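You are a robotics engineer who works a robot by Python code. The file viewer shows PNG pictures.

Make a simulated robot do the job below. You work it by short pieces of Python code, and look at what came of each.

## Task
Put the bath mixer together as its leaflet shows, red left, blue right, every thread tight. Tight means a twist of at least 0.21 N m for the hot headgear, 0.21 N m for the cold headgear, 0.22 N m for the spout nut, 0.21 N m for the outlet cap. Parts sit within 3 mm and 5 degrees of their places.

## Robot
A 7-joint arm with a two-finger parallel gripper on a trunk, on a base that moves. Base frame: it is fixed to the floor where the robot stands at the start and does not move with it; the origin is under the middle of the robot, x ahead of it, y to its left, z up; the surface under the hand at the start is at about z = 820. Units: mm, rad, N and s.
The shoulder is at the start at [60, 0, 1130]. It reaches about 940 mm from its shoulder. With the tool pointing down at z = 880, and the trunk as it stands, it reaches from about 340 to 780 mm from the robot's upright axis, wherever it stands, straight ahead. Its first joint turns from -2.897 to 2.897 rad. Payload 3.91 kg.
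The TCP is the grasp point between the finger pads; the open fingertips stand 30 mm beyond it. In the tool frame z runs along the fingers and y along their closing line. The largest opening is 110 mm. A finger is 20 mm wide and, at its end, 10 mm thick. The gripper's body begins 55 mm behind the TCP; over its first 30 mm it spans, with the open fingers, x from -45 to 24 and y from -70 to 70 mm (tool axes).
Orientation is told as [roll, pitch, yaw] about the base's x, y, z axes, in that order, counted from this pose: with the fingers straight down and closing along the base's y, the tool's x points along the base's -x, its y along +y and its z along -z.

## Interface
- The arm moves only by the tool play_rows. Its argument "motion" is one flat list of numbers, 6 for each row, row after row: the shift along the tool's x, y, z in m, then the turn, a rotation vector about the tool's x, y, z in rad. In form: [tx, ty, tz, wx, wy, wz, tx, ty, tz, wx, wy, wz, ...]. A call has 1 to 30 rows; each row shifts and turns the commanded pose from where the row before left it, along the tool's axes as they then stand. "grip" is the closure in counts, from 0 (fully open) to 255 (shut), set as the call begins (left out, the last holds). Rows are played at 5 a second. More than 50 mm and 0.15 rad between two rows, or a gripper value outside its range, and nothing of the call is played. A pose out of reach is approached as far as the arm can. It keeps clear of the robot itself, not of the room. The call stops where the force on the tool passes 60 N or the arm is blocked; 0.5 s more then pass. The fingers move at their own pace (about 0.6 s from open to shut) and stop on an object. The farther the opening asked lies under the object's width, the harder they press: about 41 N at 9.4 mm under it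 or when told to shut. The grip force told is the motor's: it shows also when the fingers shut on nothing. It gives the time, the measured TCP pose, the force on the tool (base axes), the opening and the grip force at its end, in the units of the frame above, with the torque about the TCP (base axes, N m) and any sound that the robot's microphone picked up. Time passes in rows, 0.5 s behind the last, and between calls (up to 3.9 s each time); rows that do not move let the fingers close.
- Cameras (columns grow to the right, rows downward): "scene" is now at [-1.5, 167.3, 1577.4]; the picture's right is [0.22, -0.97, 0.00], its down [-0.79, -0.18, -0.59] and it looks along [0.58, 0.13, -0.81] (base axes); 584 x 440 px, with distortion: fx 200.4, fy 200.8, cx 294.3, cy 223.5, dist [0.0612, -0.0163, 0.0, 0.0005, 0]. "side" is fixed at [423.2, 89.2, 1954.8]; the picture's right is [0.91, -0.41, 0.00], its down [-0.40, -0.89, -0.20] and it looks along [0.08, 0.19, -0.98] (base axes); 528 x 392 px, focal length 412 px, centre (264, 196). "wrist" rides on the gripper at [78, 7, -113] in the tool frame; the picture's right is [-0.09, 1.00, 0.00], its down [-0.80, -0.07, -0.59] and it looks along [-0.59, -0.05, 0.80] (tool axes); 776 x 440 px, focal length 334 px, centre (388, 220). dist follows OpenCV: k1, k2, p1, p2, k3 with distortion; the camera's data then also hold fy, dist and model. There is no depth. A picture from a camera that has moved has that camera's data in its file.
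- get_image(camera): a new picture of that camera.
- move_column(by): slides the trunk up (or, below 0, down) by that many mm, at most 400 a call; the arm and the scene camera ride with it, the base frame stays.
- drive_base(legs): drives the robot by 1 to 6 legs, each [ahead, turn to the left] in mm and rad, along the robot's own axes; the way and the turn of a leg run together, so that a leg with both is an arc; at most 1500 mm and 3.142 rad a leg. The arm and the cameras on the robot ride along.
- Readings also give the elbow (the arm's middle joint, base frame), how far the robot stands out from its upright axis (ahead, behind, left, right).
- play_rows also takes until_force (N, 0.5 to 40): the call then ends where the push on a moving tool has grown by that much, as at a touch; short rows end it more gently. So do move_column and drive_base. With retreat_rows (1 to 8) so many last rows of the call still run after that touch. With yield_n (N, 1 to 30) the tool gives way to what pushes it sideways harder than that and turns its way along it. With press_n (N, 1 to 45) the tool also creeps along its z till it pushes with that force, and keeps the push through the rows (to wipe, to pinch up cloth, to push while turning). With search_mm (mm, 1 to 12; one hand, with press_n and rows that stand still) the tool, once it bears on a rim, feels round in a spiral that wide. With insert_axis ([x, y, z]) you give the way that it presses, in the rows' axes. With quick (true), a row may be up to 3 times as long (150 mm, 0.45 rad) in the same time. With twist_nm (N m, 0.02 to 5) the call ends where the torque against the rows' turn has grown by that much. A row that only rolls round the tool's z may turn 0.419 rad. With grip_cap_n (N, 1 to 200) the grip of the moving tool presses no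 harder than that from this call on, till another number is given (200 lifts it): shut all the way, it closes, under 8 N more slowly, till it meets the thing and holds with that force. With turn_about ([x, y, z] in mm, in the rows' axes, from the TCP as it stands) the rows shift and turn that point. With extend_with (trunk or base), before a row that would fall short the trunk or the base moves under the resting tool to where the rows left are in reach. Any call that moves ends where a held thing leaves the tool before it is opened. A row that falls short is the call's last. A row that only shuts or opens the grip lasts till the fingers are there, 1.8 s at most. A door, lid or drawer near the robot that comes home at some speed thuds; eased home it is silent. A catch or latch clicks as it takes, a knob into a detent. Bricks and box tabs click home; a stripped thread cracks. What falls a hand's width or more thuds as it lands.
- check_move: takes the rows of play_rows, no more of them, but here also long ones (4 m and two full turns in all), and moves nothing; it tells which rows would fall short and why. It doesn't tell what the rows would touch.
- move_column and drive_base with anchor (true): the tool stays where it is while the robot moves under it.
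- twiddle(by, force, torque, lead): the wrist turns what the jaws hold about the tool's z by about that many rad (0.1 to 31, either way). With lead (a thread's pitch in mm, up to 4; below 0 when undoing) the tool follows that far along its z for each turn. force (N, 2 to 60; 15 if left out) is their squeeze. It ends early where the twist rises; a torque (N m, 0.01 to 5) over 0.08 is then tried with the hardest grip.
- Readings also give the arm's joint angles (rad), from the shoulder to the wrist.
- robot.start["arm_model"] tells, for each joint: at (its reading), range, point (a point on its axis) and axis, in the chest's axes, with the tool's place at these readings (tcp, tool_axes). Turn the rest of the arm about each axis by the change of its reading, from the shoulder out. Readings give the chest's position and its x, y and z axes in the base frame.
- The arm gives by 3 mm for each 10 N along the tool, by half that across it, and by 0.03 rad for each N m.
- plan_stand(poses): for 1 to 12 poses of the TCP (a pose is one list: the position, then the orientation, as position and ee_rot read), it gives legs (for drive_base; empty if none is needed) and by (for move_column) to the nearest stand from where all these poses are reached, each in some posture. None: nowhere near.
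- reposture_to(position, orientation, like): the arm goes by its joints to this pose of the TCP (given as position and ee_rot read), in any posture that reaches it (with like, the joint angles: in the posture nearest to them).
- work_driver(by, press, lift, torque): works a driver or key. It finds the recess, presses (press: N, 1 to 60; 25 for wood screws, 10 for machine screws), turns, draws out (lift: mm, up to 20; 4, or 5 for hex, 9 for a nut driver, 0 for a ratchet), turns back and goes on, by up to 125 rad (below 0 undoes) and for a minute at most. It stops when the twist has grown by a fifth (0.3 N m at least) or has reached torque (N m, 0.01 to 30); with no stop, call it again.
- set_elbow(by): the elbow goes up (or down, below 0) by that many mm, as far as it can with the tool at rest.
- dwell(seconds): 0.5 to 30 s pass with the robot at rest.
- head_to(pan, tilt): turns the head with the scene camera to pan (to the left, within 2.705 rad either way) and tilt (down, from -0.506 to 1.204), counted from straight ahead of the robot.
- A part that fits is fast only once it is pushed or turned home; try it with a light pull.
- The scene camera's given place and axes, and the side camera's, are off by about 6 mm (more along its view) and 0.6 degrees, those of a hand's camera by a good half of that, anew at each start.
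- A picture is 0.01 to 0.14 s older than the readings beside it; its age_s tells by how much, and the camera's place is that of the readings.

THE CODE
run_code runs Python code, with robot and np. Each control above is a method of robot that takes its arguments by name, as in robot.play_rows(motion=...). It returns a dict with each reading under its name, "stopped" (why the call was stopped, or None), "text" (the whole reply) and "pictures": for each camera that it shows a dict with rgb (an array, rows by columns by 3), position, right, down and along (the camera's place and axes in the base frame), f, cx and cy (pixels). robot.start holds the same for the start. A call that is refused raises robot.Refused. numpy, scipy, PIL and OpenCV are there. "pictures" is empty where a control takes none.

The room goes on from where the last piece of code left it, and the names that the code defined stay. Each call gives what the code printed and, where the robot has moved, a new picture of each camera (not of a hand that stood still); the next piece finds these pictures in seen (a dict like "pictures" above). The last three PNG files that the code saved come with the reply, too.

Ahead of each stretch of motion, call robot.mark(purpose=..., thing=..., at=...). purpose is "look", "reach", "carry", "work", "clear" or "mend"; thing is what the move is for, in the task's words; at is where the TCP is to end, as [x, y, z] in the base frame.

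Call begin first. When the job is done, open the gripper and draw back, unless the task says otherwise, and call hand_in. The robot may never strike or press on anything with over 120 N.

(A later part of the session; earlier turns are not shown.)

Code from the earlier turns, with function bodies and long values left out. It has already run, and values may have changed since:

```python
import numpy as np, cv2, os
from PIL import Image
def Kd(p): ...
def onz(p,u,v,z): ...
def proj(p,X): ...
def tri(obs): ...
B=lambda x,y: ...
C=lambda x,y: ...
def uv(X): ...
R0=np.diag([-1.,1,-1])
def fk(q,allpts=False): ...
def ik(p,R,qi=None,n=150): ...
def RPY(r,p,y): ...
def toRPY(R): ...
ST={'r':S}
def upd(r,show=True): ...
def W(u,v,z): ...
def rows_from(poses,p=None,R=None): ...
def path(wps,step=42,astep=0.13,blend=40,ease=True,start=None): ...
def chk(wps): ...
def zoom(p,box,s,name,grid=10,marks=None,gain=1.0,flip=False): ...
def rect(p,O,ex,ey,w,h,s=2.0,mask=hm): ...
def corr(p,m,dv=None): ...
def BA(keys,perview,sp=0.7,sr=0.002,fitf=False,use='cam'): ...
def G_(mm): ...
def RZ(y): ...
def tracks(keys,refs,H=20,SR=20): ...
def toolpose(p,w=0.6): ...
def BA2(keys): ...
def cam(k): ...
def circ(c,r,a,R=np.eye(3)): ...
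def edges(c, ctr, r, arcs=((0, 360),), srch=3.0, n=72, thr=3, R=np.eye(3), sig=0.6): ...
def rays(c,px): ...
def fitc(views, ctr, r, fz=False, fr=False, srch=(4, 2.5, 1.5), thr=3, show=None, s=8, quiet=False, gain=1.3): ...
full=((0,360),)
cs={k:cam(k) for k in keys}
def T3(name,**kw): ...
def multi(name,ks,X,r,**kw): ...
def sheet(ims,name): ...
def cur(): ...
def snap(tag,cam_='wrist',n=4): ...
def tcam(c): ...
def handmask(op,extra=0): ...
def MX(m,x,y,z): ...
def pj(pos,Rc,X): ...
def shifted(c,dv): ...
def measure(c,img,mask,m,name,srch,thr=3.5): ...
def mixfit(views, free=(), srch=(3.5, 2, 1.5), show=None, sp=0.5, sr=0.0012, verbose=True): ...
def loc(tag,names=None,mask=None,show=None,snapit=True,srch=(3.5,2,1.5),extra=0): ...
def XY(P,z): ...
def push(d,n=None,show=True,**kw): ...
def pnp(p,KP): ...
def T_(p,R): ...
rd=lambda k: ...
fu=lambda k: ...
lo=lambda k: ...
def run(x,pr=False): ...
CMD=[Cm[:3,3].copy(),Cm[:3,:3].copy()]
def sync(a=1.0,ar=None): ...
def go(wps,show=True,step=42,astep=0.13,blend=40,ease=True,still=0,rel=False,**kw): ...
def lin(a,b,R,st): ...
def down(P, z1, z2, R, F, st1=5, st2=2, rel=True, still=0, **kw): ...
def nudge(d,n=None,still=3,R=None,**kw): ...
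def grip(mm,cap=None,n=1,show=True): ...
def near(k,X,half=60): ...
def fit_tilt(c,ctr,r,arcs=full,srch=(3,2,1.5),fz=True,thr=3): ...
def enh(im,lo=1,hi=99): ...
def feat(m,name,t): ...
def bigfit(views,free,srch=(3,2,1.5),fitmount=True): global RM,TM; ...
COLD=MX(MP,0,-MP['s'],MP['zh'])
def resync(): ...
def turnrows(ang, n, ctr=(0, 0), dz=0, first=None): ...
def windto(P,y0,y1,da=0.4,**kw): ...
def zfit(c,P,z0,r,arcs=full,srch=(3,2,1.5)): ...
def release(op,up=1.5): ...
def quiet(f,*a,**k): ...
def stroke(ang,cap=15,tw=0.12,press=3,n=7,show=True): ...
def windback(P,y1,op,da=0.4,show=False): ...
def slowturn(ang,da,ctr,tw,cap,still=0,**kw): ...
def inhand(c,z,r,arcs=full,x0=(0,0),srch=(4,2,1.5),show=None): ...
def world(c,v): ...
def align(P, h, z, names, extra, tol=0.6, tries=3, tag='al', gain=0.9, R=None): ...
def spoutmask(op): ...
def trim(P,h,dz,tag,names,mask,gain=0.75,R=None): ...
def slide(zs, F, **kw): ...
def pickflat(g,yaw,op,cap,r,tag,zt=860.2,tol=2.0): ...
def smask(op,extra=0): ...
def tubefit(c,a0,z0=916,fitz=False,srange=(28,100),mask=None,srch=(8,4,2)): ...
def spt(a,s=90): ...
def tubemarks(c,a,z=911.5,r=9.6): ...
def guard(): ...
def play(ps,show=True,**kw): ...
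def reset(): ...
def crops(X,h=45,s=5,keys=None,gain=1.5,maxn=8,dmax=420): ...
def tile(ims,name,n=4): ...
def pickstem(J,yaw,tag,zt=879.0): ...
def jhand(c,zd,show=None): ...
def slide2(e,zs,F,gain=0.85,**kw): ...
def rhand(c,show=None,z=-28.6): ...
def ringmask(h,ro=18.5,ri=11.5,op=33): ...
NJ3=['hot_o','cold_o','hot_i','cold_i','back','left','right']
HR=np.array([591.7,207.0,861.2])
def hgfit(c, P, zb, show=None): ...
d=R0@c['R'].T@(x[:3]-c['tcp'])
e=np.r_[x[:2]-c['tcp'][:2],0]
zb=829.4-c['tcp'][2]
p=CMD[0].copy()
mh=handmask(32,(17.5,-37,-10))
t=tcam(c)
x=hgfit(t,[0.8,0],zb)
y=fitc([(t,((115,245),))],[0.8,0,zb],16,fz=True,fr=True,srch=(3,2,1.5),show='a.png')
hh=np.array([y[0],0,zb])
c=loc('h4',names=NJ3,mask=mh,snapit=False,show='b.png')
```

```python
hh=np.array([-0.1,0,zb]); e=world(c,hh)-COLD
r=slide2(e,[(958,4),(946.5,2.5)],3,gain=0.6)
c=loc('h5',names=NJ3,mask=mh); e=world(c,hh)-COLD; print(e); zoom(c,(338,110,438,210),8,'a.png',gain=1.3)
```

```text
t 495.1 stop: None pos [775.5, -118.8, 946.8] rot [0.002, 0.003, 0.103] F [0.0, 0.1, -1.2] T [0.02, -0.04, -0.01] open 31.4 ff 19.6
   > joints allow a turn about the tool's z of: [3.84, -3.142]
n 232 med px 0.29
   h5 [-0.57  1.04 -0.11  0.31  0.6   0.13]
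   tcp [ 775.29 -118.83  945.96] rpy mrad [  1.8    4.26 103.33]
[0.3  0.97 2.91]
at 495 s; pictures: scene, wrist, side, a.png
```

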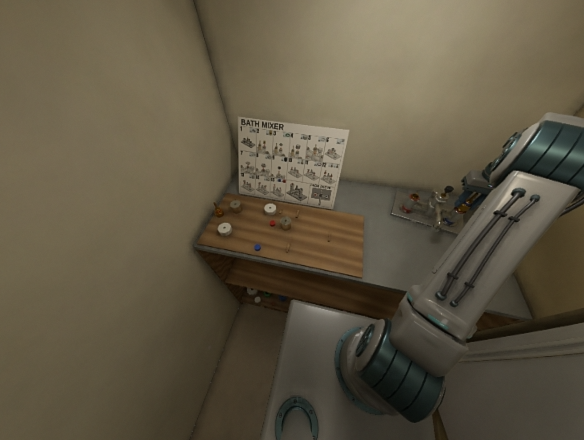

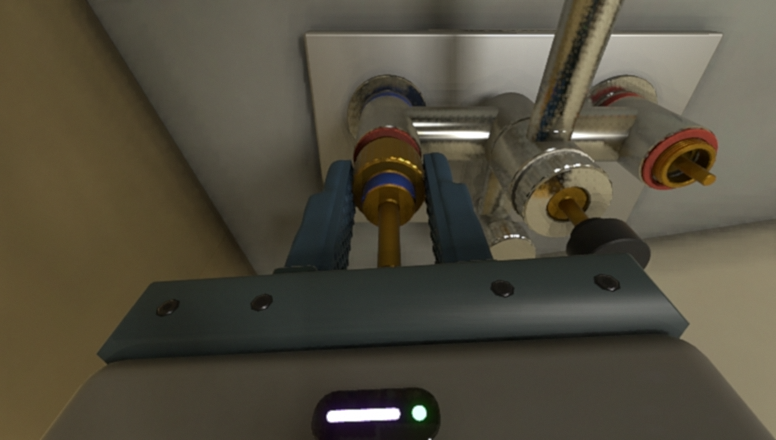

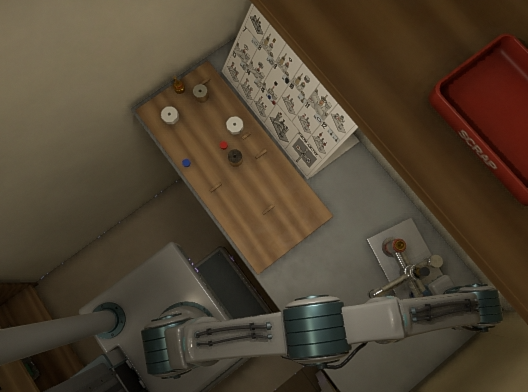

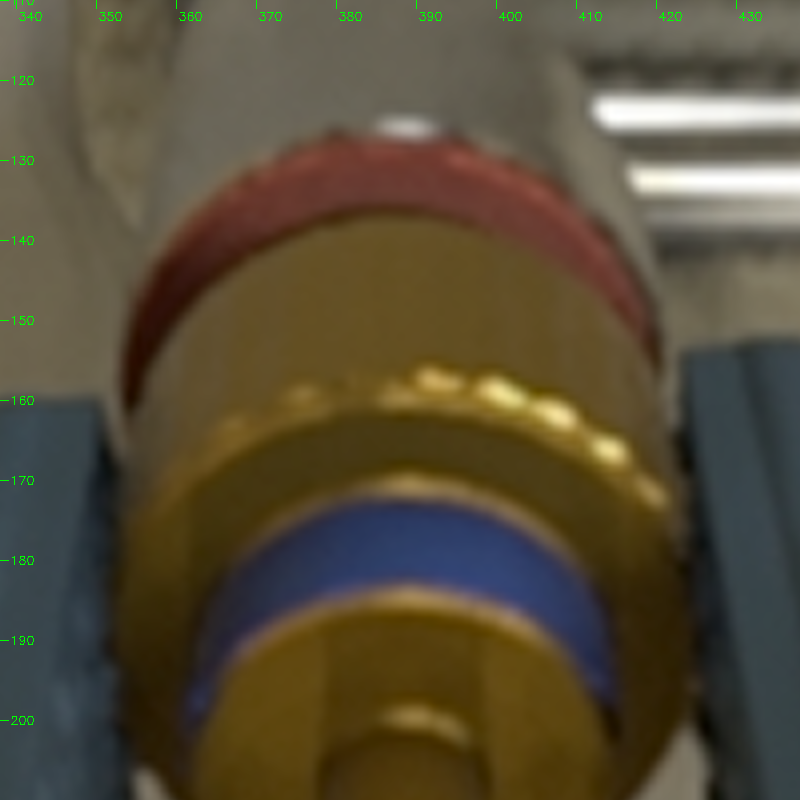

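```python
sync(0,0.7)
nudge(np.r_[-0.8*e[:2],-0.6],n=1,still=0,show=False,R=RZ(0.1))
c=quiet(loc,'h6',names=NJ3,mask=mh); e=world(c,hh)-COLD; print(e,toRPY(c['R'])*1e3)
if np.linalg.norm(e[:2])<1.0:
    r=slide2(e,[(934,1.0)],3,gain=0.7)
    c=loc('h7',names=NJ3,mask=mh); e=world(c,hh)-COLD; print(e); zoom(c,(338,110,438,210),8,'a.png',gain=1.3)
```

```text
[-0.22 -0.4   3.25] [  2.09   3.63 102.43]
t 497.6 stop: stopped in row 7: the force on the tool changed by as much as was asked; the commanded pose now lies on the row's line, as far along as the tool got pos [774.0, -120.2, 942.2] rot [0.004, -0.001, 0.102] F [1.5, 1.7, -0.9] T [0.02, 0.01, -0.02] open 31.2 ff 19.1
   > joints allow a turn about the tool's z of: [3.84, -3.142]
   > stopped in row 7: the force on the tool changed by as much as was asked; the commanded pose now lies on the row's line, as far along as the tool got
n 244 med px 0.24
   h7 [ 0.22  0.06  0.15 -1.4   1.09 -0.59]
   tcp [ 774.83 -119.54  942.13] rpy mrad [  3.03   2.72 102.92]
[-0.11  0.31 -0.92]
at 498 s; pictures: scene, wrist, side, a.png
```

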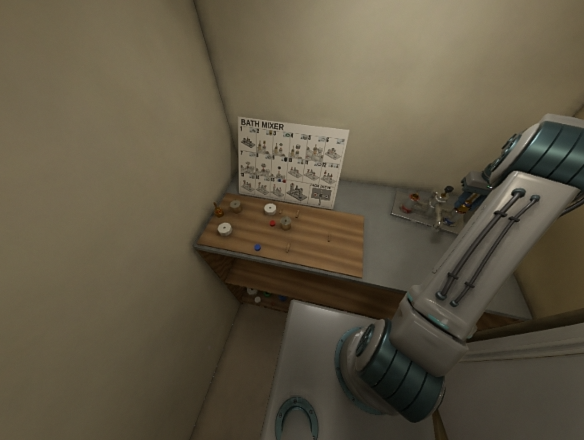

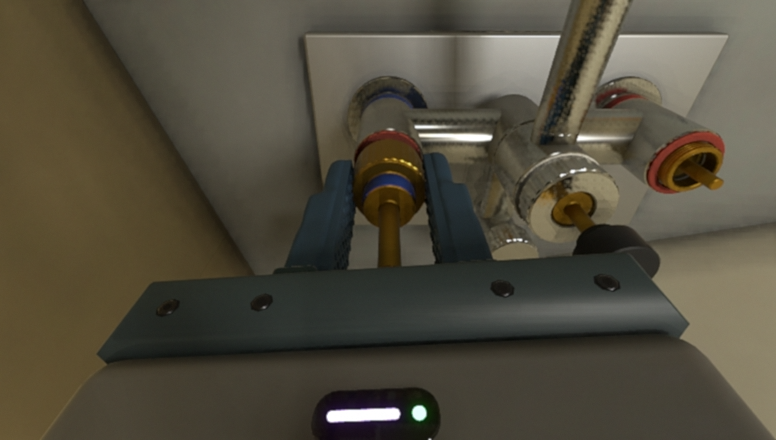

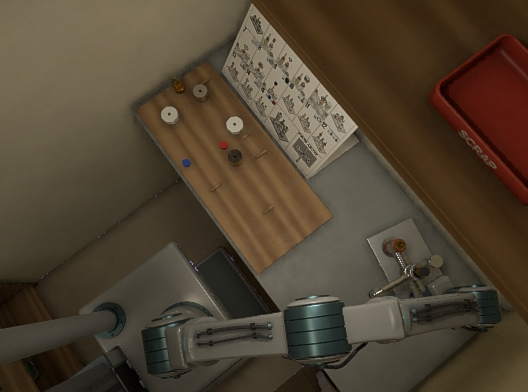

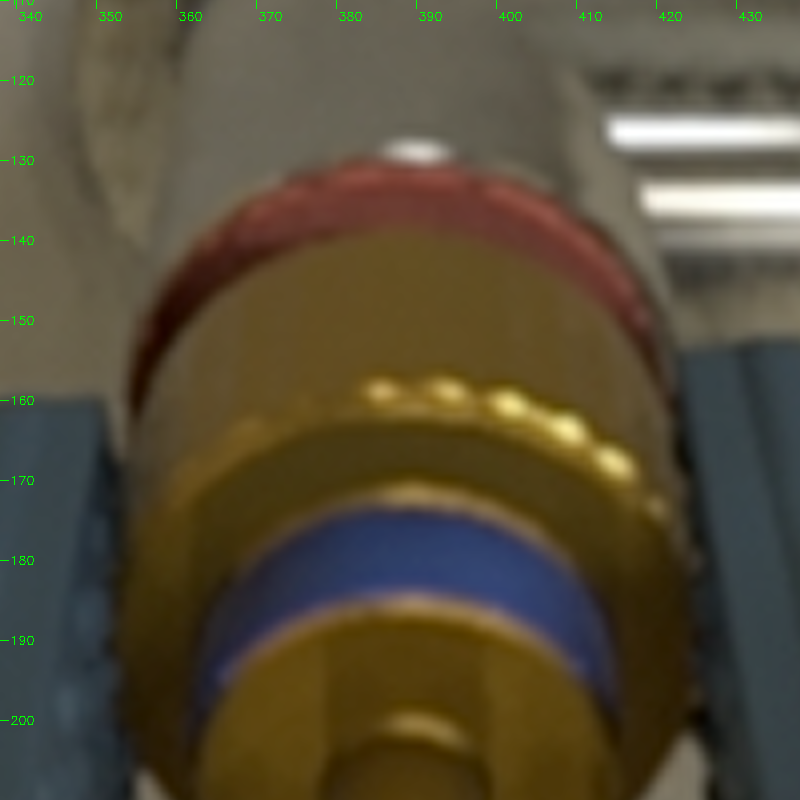

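```python
robot.mark(purpose='work',thing='cold headgear',at=[float(COLD[0]),float(COLD[1]),937])
r=stroke(2.7,cap=15,tw=0.12,press=3,n=9); reset()
c=snap('h8'); print(c['tcp']); x=hgfit(tcam(c),[0.6,0],zb,'a.png')
```

```text
t 500.1 stop: None pos [774.4, -120.0, 941.9] rot [0.002, 0.003, -2.599] F [2.6, 1.6, 0.2] T [0.04, -0.01, 0.03] open 31.2 ff 16.9
   > joints allow a turn about the tool's z of: [1.222, -5.76]
[ 773.67 -119.05  942.01]
circle [ 1.11 -0.04 -4.45] dia 22.44 med res px 0.12 [51]
at 500 s; pictures: scene, wrist, side, a.png
```

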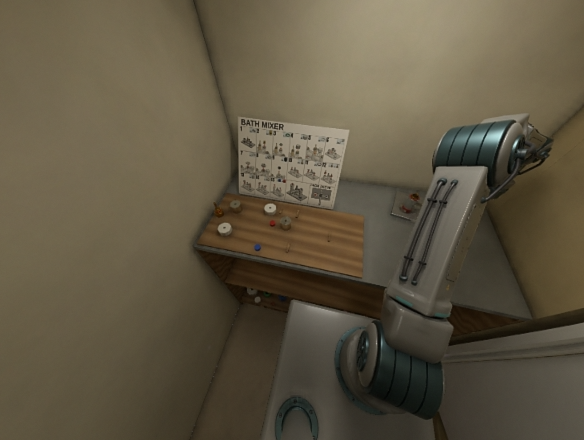

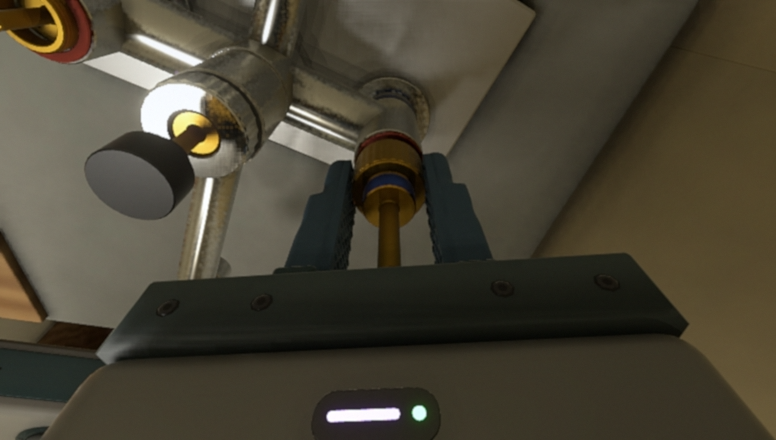

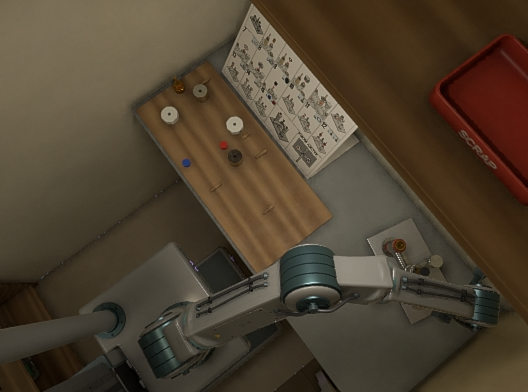

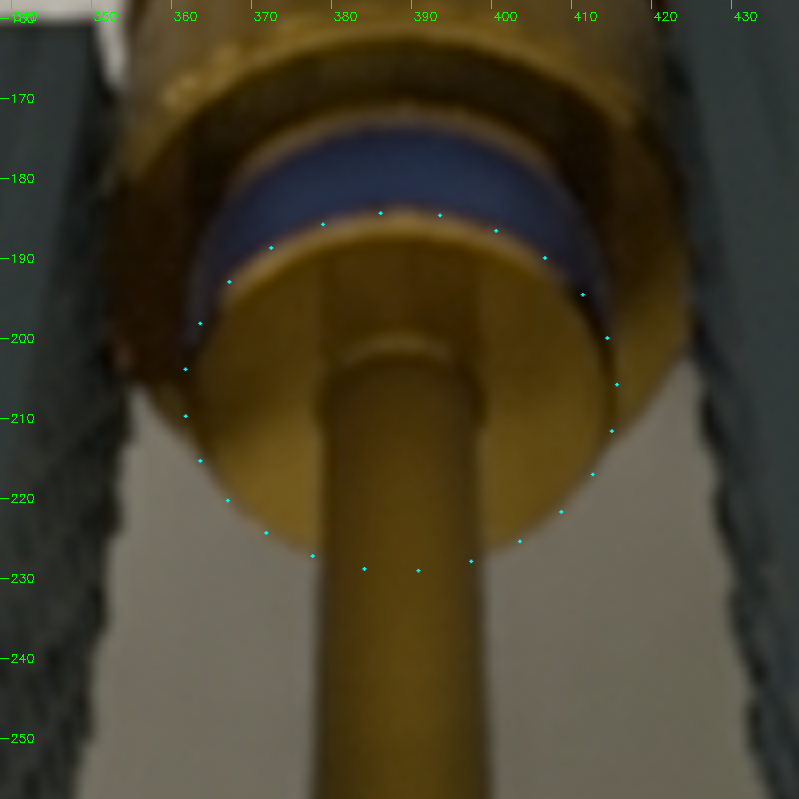

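```python
def hgstroke(P,zt,zband,y1,ang,tag,tw=0.12,n=12):
    windback(XY(P,zt),y1,42,show=False)
    c=snap(tag); x=quiet(fitc,[(c,full)],XY(P,zband),11.1,fz=True,srch=(5,3,1.5)); e=x[:2]-c['tcp'][:2]
    print('   centre off',e,'dia',2*x[3],'tcp',c['tcp'],'rpy',toRPY(c['R']),'F',ST['r']['ft_force'])
    assert np.linalg.norm(e)<3.5
    if np.linalg.norm(e)>1.0: nudge(np.r_[0.75*e,0],n=1,still=0,show=False)
    r=stroke(ang,cap=15,tw=tw,press=3,n=n); reset(); print('   q',r['joint angles'],'elbow',r['elbow']); return r
turned=2.7
r=hgstroke(COLD,941.0,905.9+32.4-turned*0.239,1.5,4.0,'h9'); turned+=4.0
```

```text
centre off [-0.36  2.49] dia 22.206062263104414 tcp [ 774.96 -121.58  938.84] rpy [ 0.  -0.   1.5] F [-0.2, 0.9, 0.5]
t 508.2 stop: None pos [774.4, -118.9, 939.5] rot [0.001, 0.001, -2.506] F [0.5, 0.7, 2.0] T [0.04, -0.03, 0.05] open 31.8 ff 11.9
   > joints allow a turn about the tool's z of: [1.222, -5.76]
   q [0.138, 0.864, -0.661, 1.299, 0.534, 1.157, 1.894] elbow [490.4, 56.7, 1256.7]
at 508 s; pictures: scene, wrist, side
```

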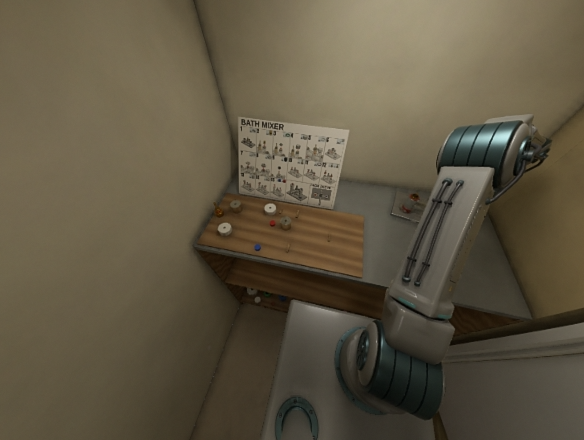

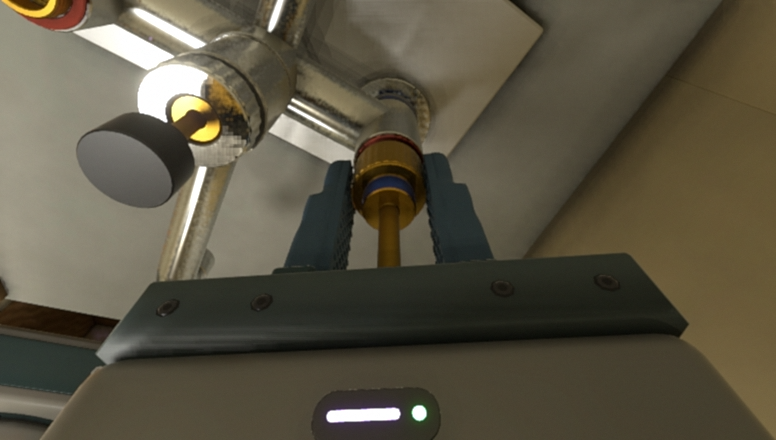

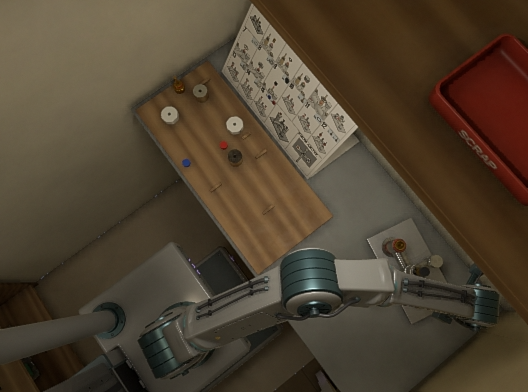

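```python
for i in range(3):
    r=hgstroke(COLD+[0,0.8,0],940.5,905.9+32.4-turned*0.239,1.5,4.0,f'h10_{i}')
    if r['stopped']: break
    turned+=4.0
print(turned)
c=snap('h11'); zoom(c,(338,110,438,240),7,'a.png',gain=1.5)
```

```text
centre off [0.48 0.5 ] dia 22.34503310923629 tcp [ 775.08 -118.29  939.62] rpy [0.   0.   1.51] F [-1.4, 0.1, 0.0]
t 515.8 stop: None pos [775.1, -120.3, 938.1] rot [0.002, -0.001, -2.507] F [2.0, -3.0, 3.8] T [0.03, -0.01, 0.01] open 32.2 ff 12.3
   > joints allow a turn about the tool's z of: [1.396, -5.76]
   q [0.145, 0.857, -0.646, 1.304, 0.522, 1.148, 1.899] elbow [489.5, 54.6, 1256.0]
   centre off [ 0.85 -0.01] dia 22.563625680919067 tcp [ 774.14 -118.16  941.87] rpy [ 0.   -0.    1.51] F [0.2, 0.4, -1.1]
t 523.3 stop: None pos [772.1, -120.5, 940.1] rot [-0.002, -0.002, -2.49] F [1.5, -5.6, 1.9] T [-0.25, -0.13, 0.01] open 31.2 ff 12.1
   > joints allow a turn about the tool's z of: [1.396, -5.76]
   q [0.154, 0.85, -0.63, 1.304, 0.504, 1.147, 1.892] elbow [489.7, 53.4, 1257.8]
   centre off [-2.1 -1.9] dia 22.512168066255896 tcp [ 776.7  -115.96  939.17] rpy [ 0.  -0.   1.5] F [-0.4, 0.8, 0.7]
t 531.6 stop: None pos [774.5, -120.8, 937.4] rot [0.003, -0.005, -2.5] F [-3.5, -5.4, 2.1] T [0.05, 0.08, 0.02] open 32.2 ff 12.8
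   > joints allow a turn about the tool's z of: [1.222, -5.76]
   q [0.155, 0.852, -0.627, 1.304, 0.499, 1.141, 1.906] elbow [488.2, 50.8, 1258.4]
18.7
at 532 s; pictures: scene, wrist, side, a.png
```

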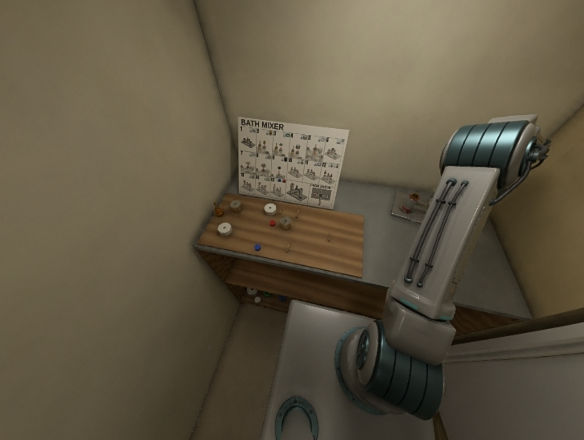

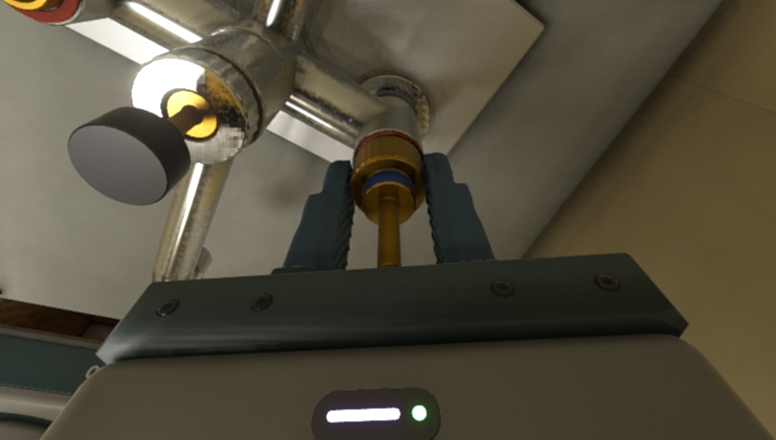

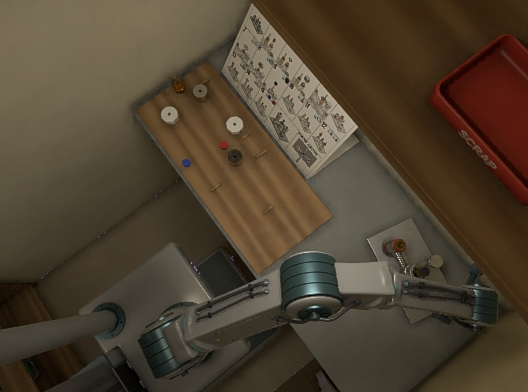

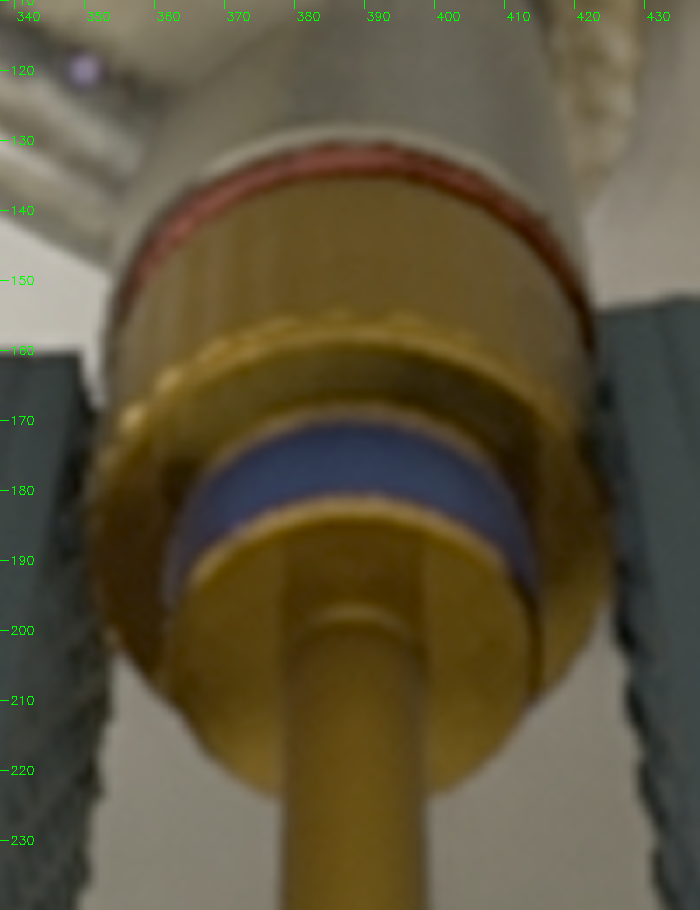

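```python
for i in range(2):
    r=hgstroke(COLD,940.0,905.9+32.4-turned*0.239,1.5,4.0,f'h12_{i}',n=14)
    if r['stopped']: break
    turned+=4.0
print(turned)
c=snap('h13'); zoom(c,(338,110,438,240),7,'a.png',gain=1.5)
```

```text
centre off [-2.21 -2.2 ] dia 22.34389961724896 tcp [ 777.81 -116.62  939.51] rpy [-0.   -0.01  1.5 ] F [0.0, -0.5, -0.9]
t 540.1 stop: None pos [772.8, -121.2, 937.5] rot [-0.001, -0.002, -2.507] F [-5.6, -3.1, 2.0] T [-0.11, 0.05, 0.0] open 31.3 ff 12.3
   > joints allow a turn about the tool's z of: [1.222, -5.76]
   q [0.161, 0.853, -0.62, 1.299, 0.499, 1.147, 1.913] elbow [489.1, 51.1, 1257.0]
   centre off [-2.62 -2.63] dia 22.102307367450116 tcp [ 778.4  -116.74  938.63] rpy [-0.01 -0.    1.51] F [-0.9, 0.4, -0.4]
Traceback (most recent call last):
  File "code156", line 3, in <module>
    r=hgstroke(COLD,940.0,905.9+32.4-turned*0.239,1.5,4.0,f'h12_{i}',n=14)
  File "code154", line 6, in hgstroke
    assert np.linalg.norm(e)<3.5
           ^^^^^^^^^^^^^^^^^^^^^
AssertionError
at 543 s; pictures: scene, wrist, side
```

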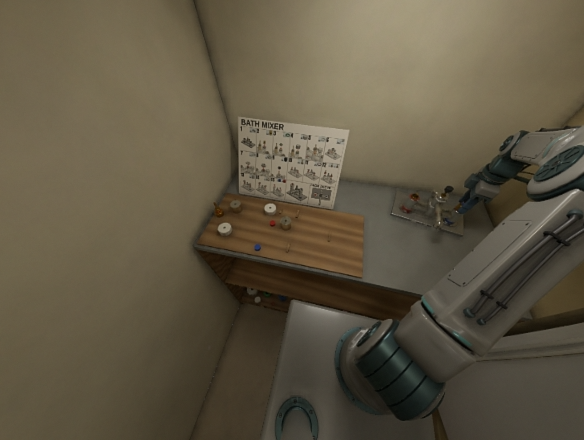

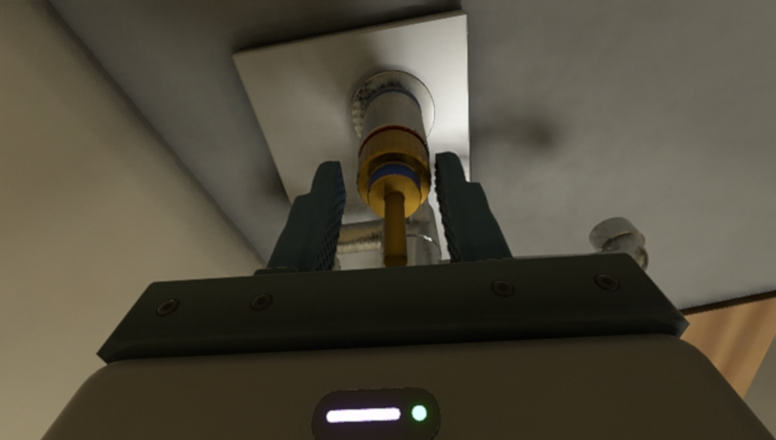

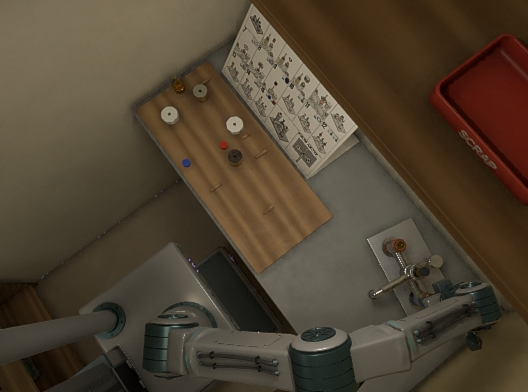

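```python
def reset():
    p,R=cur(); F=np.array(ST['r']['ft_force'],float); F=np.where(np.abs(F)>1.2,F,0); CMD[0]=p-0.42*F; CMD[1]=R
def windback(P,y1,op,da=0.4,show=False):
    reset(); y0=toRPY(CMD[1])[2]
    if y0>y1: y0-=2*np.pi
    a=CMD[0].copy()
    ps=[(CMD[0].copy(),CMD[1].copy()),(a+(P-a)*0.5,RZ(y0+0.11)),(P.copy(),RZ(y0+0.22))]; y0+=0.22; n=max(1,int(np.ceil(abs(y1-y0)/da)))
    ps+=[(P.copy(),RZ(y0+(y1-y0)*i/n)) for i in range(1,n+1)]
    return play(ps,show,grip=G_(op))
print(turned)
nudge([-3.2,-2.7,0.5],n=2,still=0,show=False)
c=snap('h14'); x=fitc([(c,full)],XY(COLD,905.9+32.4-turned*0.239),11.1,fz=True,srch=(5,3,1.5)); print(x[:2]-c['tcp'][:2],c['tcp'])
r=stroke(4.0,cap=15,tw=0.12,press=3,n=14); reset()
c=snap('h15'); zoom(c,(338,110,438,240),7,'a.png',gain=1.5)
```

```text
22.7
circle [ 774.53 -117.57  932.87] dia 22.45 med res px 0.24 [52]
[0.19 0.91] [ 774.34 -118.48  940.95]
t 547.5 stop: stopped in row 9: the torque grew by the amount asked; the commanded pose is now the measured one pos [775.0, -119.4, 939.3] rot [0.004, -0.001, -0.44] F [-1.0, -1.2, 0.3] T [-0.06, 0.05, -0.12] open 32.2 ff 12.0
   > joints allow a turn about the tool's z of: [3.316, -3.665]
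   > stopped in row 9: the torque grew by the amount asked; the commanded pose is now the measured one
at 547 s; pictures: scene, wrist, side, a.png
```

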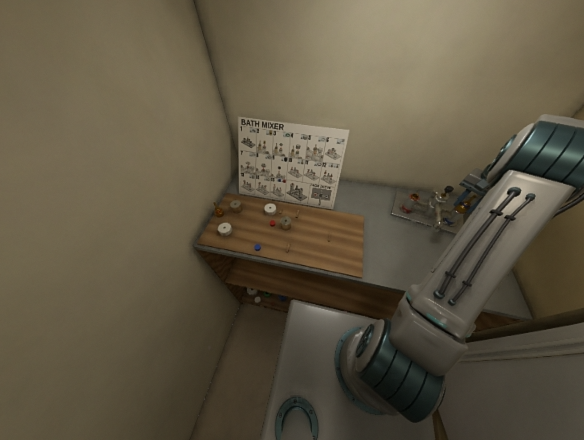

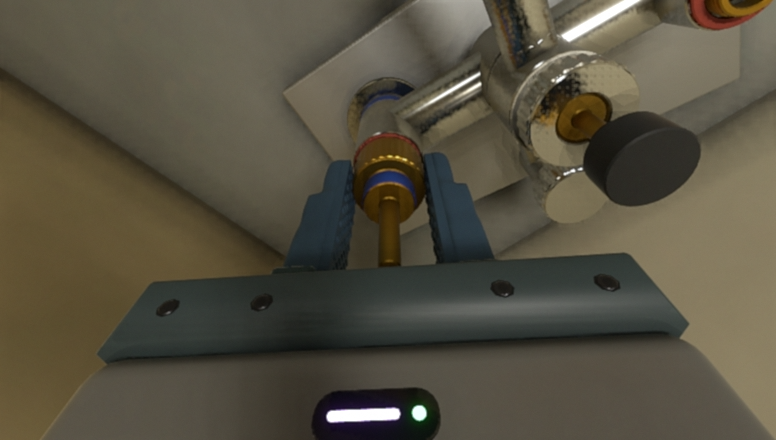

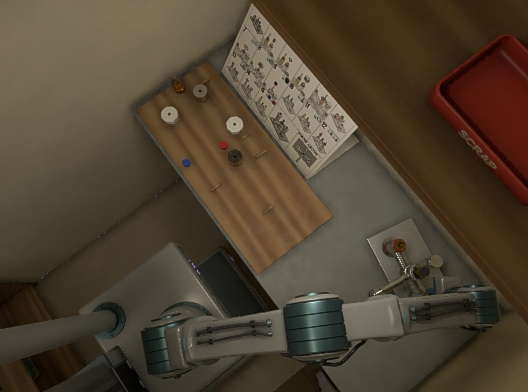

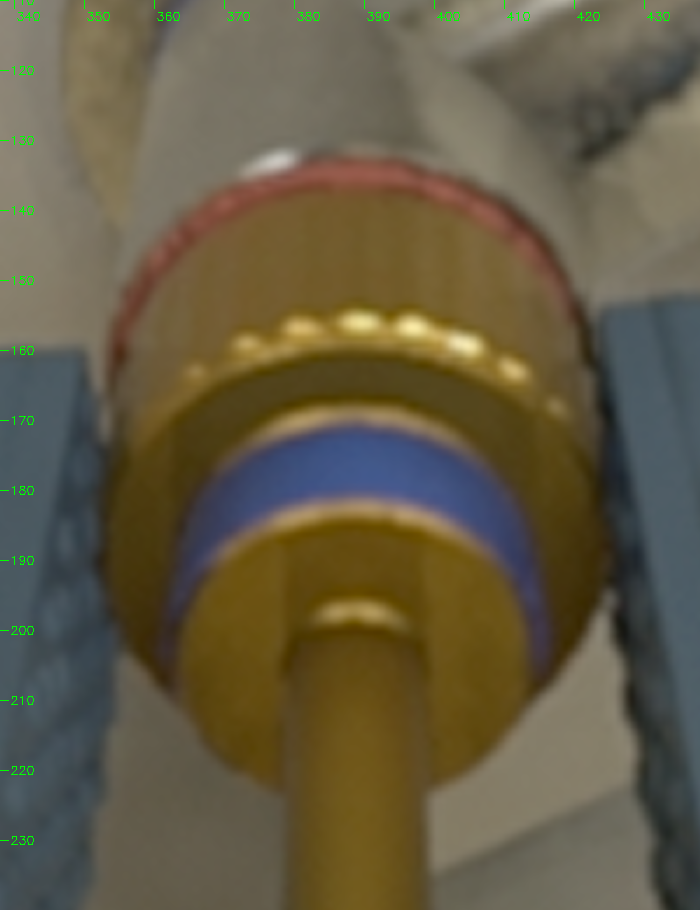

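```python
r=upd(robot.play_rows(motion=[0.]*12,grip=255,grip_cap_n=35)); T0=r['torque'][2]; y0=r['ee_rot'][2]
r=slowturn(1.0,0.04,(0,0),0.35-min(T0,0.05),35); reset(); print('turned',y0-r['ee_rot'][2])
```

```text
t 547.9 stop: None pos [775.0, -119.3, 939.2] rot [0.002, 0.0, -0.44] F [-2.8, -0.1, 1.6] T [0.09, 0.03, 0.03] open 31.6 ff 31.6
   > mean force: [-1.88, -0.16, 0.35]
   > joints allow a turn about the tool's z of: [3.316, -3.665]
t 554.0 stop: stopped in row 18: the torque grew by the amount asked; the commanded pose is now the measured one pos [775.3, -119.5, 939.2] rot [0.002, 0.0, -1.07] F [0.0, -0.4, -0.4] T [-0.01, 0.08, -0.16] open 30.9 ff 28.3
   > joints allow a turn about the tool's z of: [2.793, -4.189]
   > stopped in row 18: the torque grew by the amount asked; the commanded pose is now the measured one
turned 0.6300000000000001
at 554 s; pictures: scene, wrist, side
```

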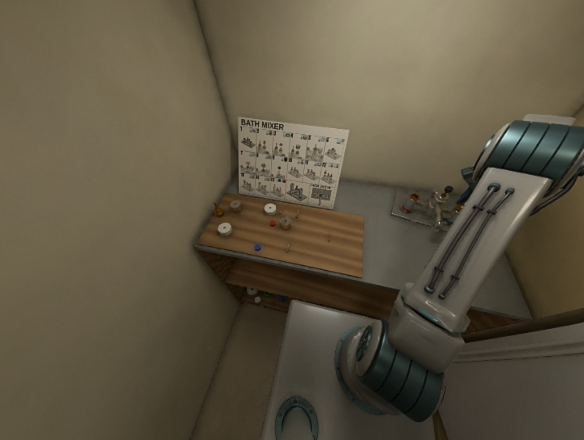

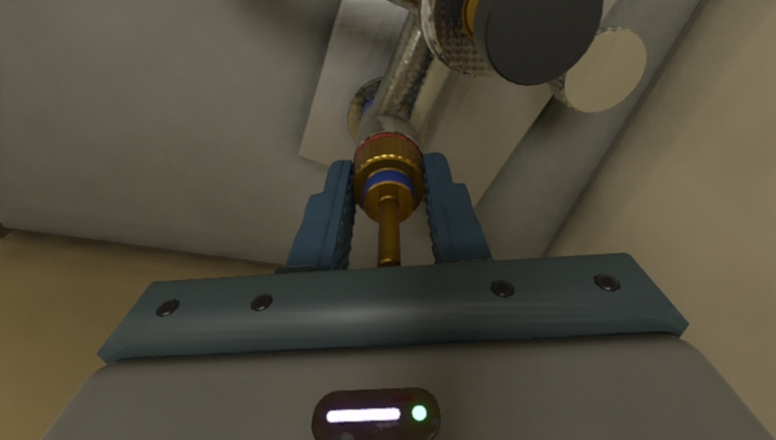

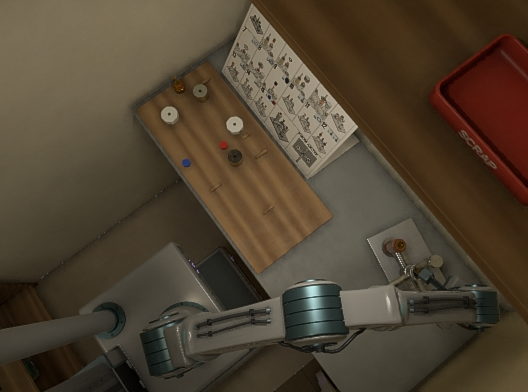

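```python
HL=np.array([422.0,706.6,829.4]); TH=0.30; PSI=0.227+np.pi/2
RT=RPY(0,-TH,PSI); dT=RT[:,2]; print(dT, RT[:,0], RT[:,1])
GT=XY(HL,846)-22*dT; print(GT,uv(GT))
wps=[(XY(COLD,1015),RZ(-1.0)),(np.array([690,-95,1025.]),RZ(-0.7)),(GT-130*dT+[10,-45,0],RPY(0,-TH*0.9,PSI-0.12)),(GT-100*dT,RT),(GT-45*dT,RT)]
print(chk(wps+[(GT,RT)]))
# the wall's foot in stored pictures
ims=[]
for k in ('c1','j8'):
    c=cs[k]; L=np.array([W(u,v,z) for u in np.arange(480,700,8.) for v,z in ((634.5,823),)])
    ims.append(zoom(c,(560,0,776,330),3,None,grid=50,gain=1.6,marks=[proj(c,L)]))
Image.fromarray(np.hstack(ims)).save('a.png')
```

```text
[-0.07  0.29 -0.96] [ 0.22 -0.93 -0.3 ] [-0.97 -0.23  0.  ]
[423.46 700.27 867.02] [570.2 587. ]
every row is in reach
at 554 s; pictures: scene, wrist, side, a.png
```

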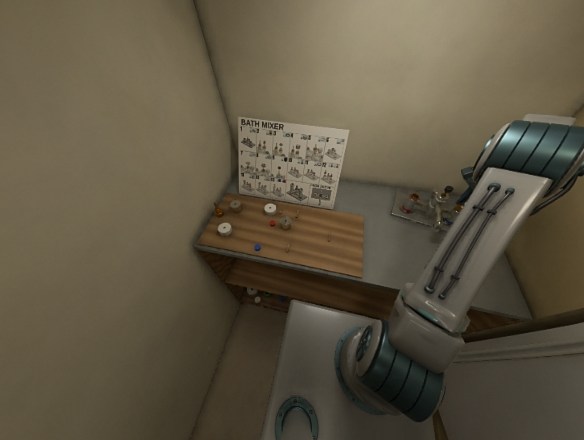

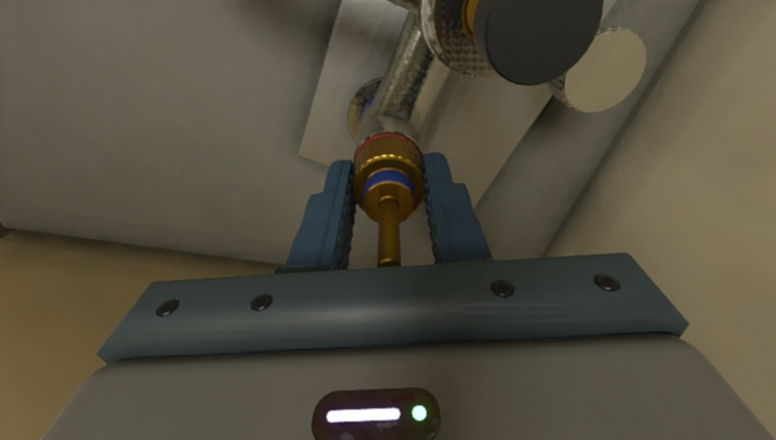

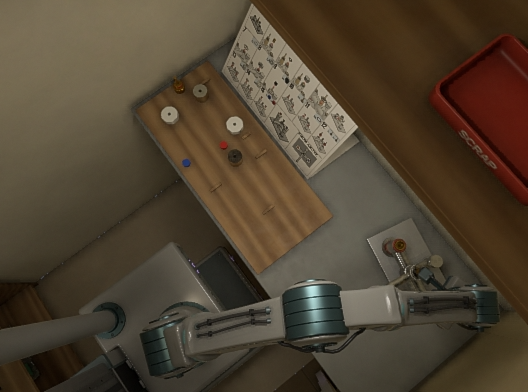

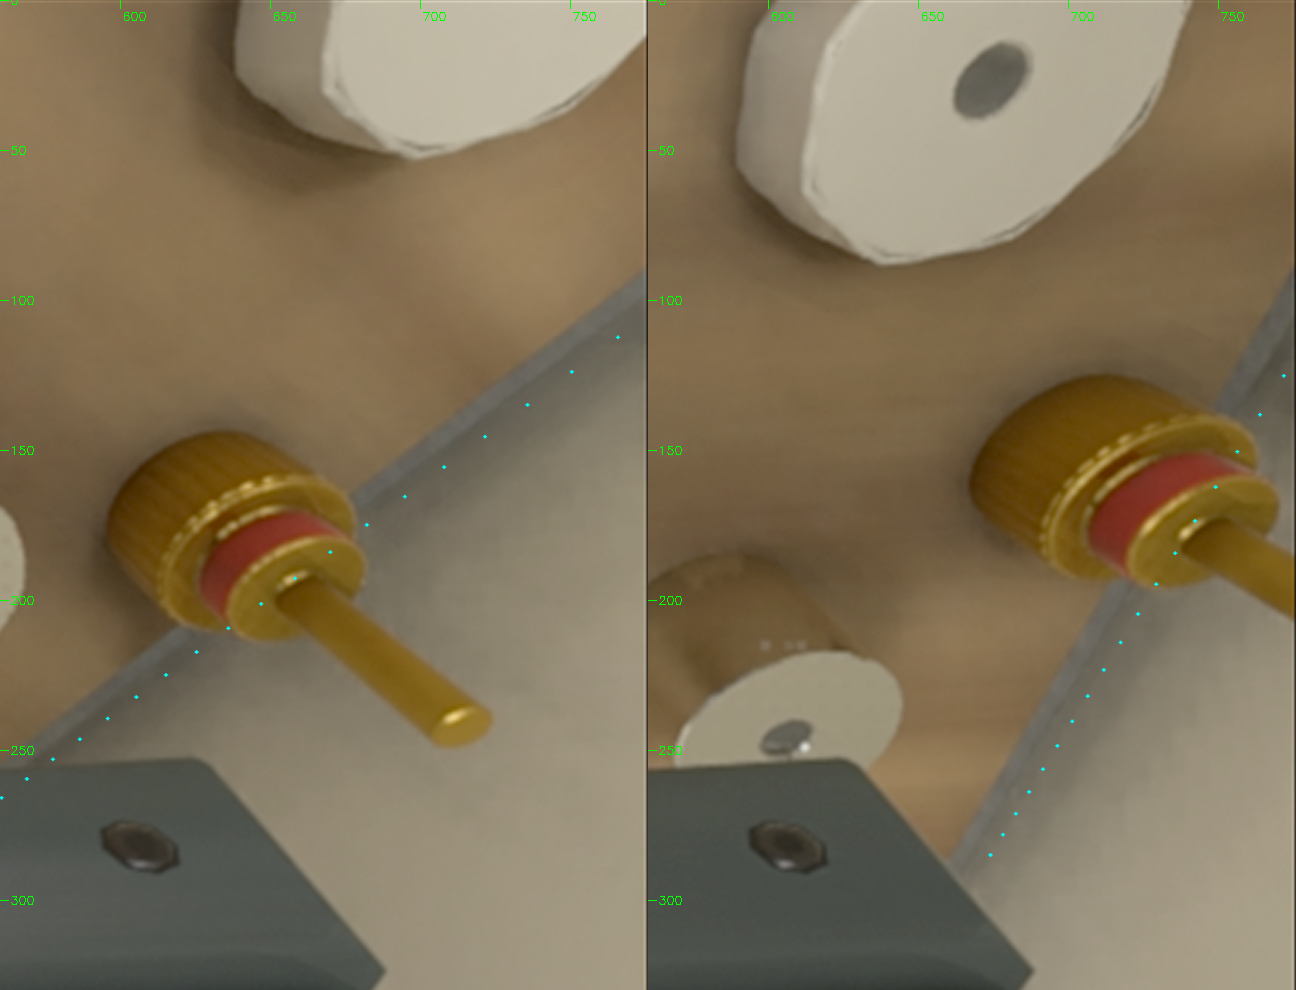

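```python
robot.mark(purpose='clear',thing='cold headgear',at=[float(COLD[0]),float(COLD[1]),1015])
nudge([0,0,0],n=1,still=0,grip=G_(46),show=False)
robot.mark(purpose='reach',thing='hot headgear',at=[float(a) for a in GT])
wps=[(XY(COLD,1022),RZ(-1.0)),(np.array([690,-85,1030.]),RZ(-0.65)),(np.array([540,300,1020.]),RPY(0,-TH*0.5,0.6)),(GT-125*dT+[10,-45,0],RPY(0,-TH,PSI-0.1)),(GT-95*dT,RT),(GT-70*dT,RT)]
r=go(wps,blend=20,grip=G_(48),astep=0.135)
c=snap('h16'); x=fitc([(c,full)],XY(HL,861.8),11.1,fz=True,srch=(6,3,1.5),show='a.png'); print(r['elbow'])
```

```text
t 560.4 stop: None pos [422.2, 676.7, 934.8] rot [0.0, -0.296, 1.806] F [-1.2, 0.0, 0.1] T [0.03, 0.02, 0.03] open 48.1 ff 0.0
   > joints allow a turn about the tool's z of: [4.189, -2.967]
   meas-aim [-5.92 -3.41  0.91] [-3.89 -0.92  8.2 ] q [-0.637, 0.845, 0.497, 1.293, -0.257, 0.836, -0.49]
circle [421.28 706.49 861.8 ] dia 22.07 med res px 0.23 [65]
[364.9, 296.8, 1258.3]
at 560 s; pictures: scene, wrist, side, a.png
```

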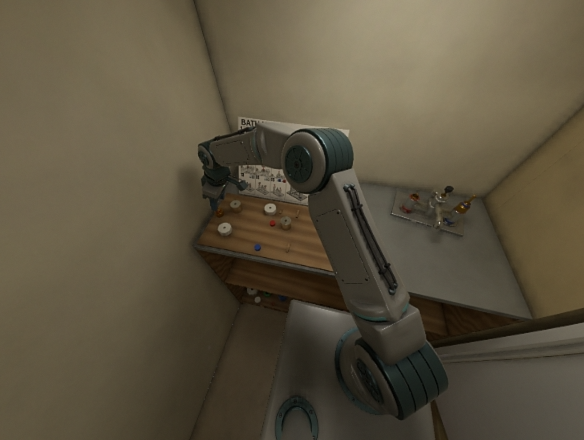

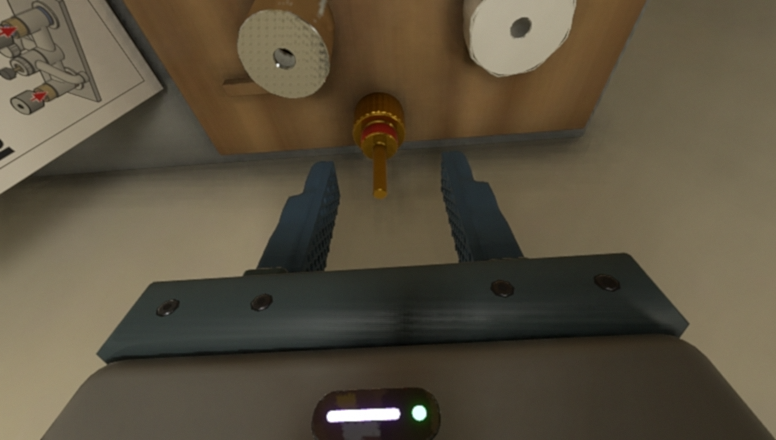

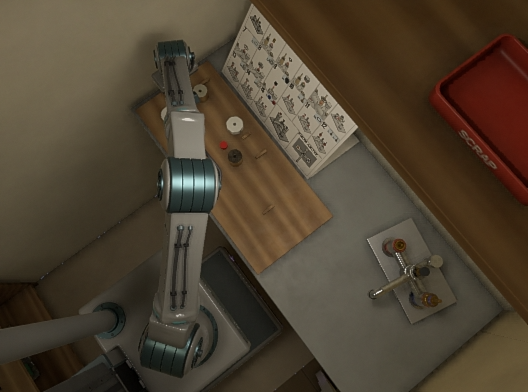

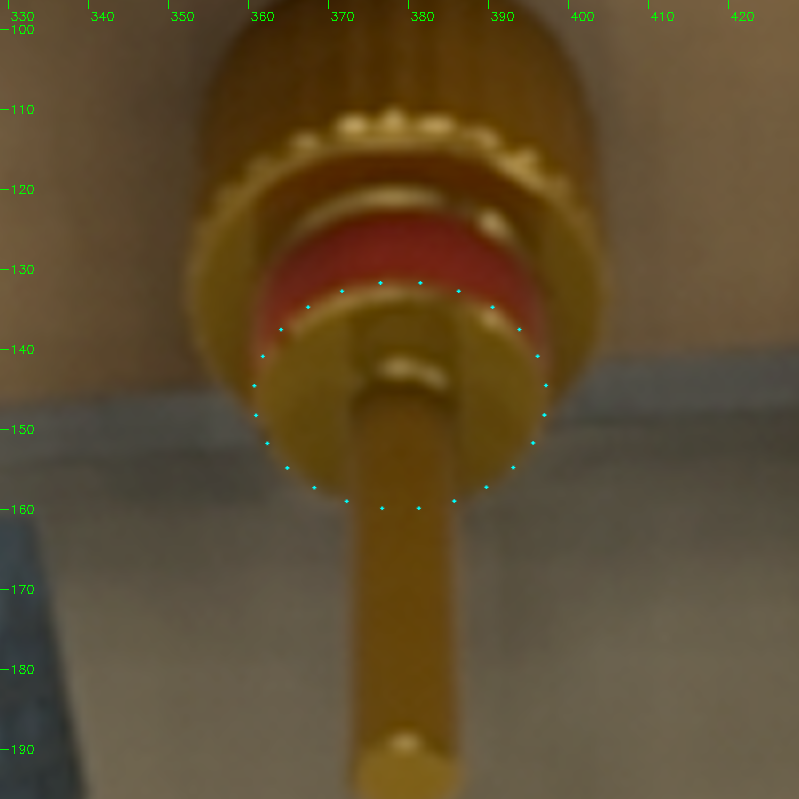

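```python
HL=np.array([421.7,706.6,829.4]); GT=XY(HL,846)-22*dT
sync(0.85,0.8)
r=go([(GT-50*dT,RT),(GT-14*dT,RT)],step=6,blend=8,until_force=5,grip=G_(46))
assert not r['stopped']
c=snap('h17'); x=fitc([(c,full)],XY(HL,861.8),11.1,fz=True,srch=(4,2,1.5),show='a.png'); y=fitc([(c,near('h17',HL,65))],XY(x,829.4),16.2,fz=True,fr=True,srch=(3,2,1.5),show='b.png'); print(c['tcp'],c['tcp']-(GT-14*dT),toRPY(c['R']))
```

```text
t 563.3 stop: None pos [421.4, 696.5, 880.6] rot [0.001, -0.298, 1.795] F [0.0, 0.5, 0.6] T [0.0, 0.04, -0.03] open 46.4 ff 0.0
   > joints allow a turn about the tool's z of: [4.189, -2.967]
   meas-aim [-2.69  0.27  0.21] [-2.16  0.48 -2.5 ] q [-0.682, 0.96, 0.464, 1.232, -0.279, 0.775, -0.475]
circle [421.65 706.79 861.8 ] dia 21.31 med res px 0.38 [57]
circle [421.79 705.47 829.4 ] dia 32.4 med res px 0.1 [24]
[422.19 696.38 880.22] [-1.9   0.15 -0.17] [ 0.  -0.3  1.8]
at 563 s; pictures: scene, wrist, side, a.png, b.png
```

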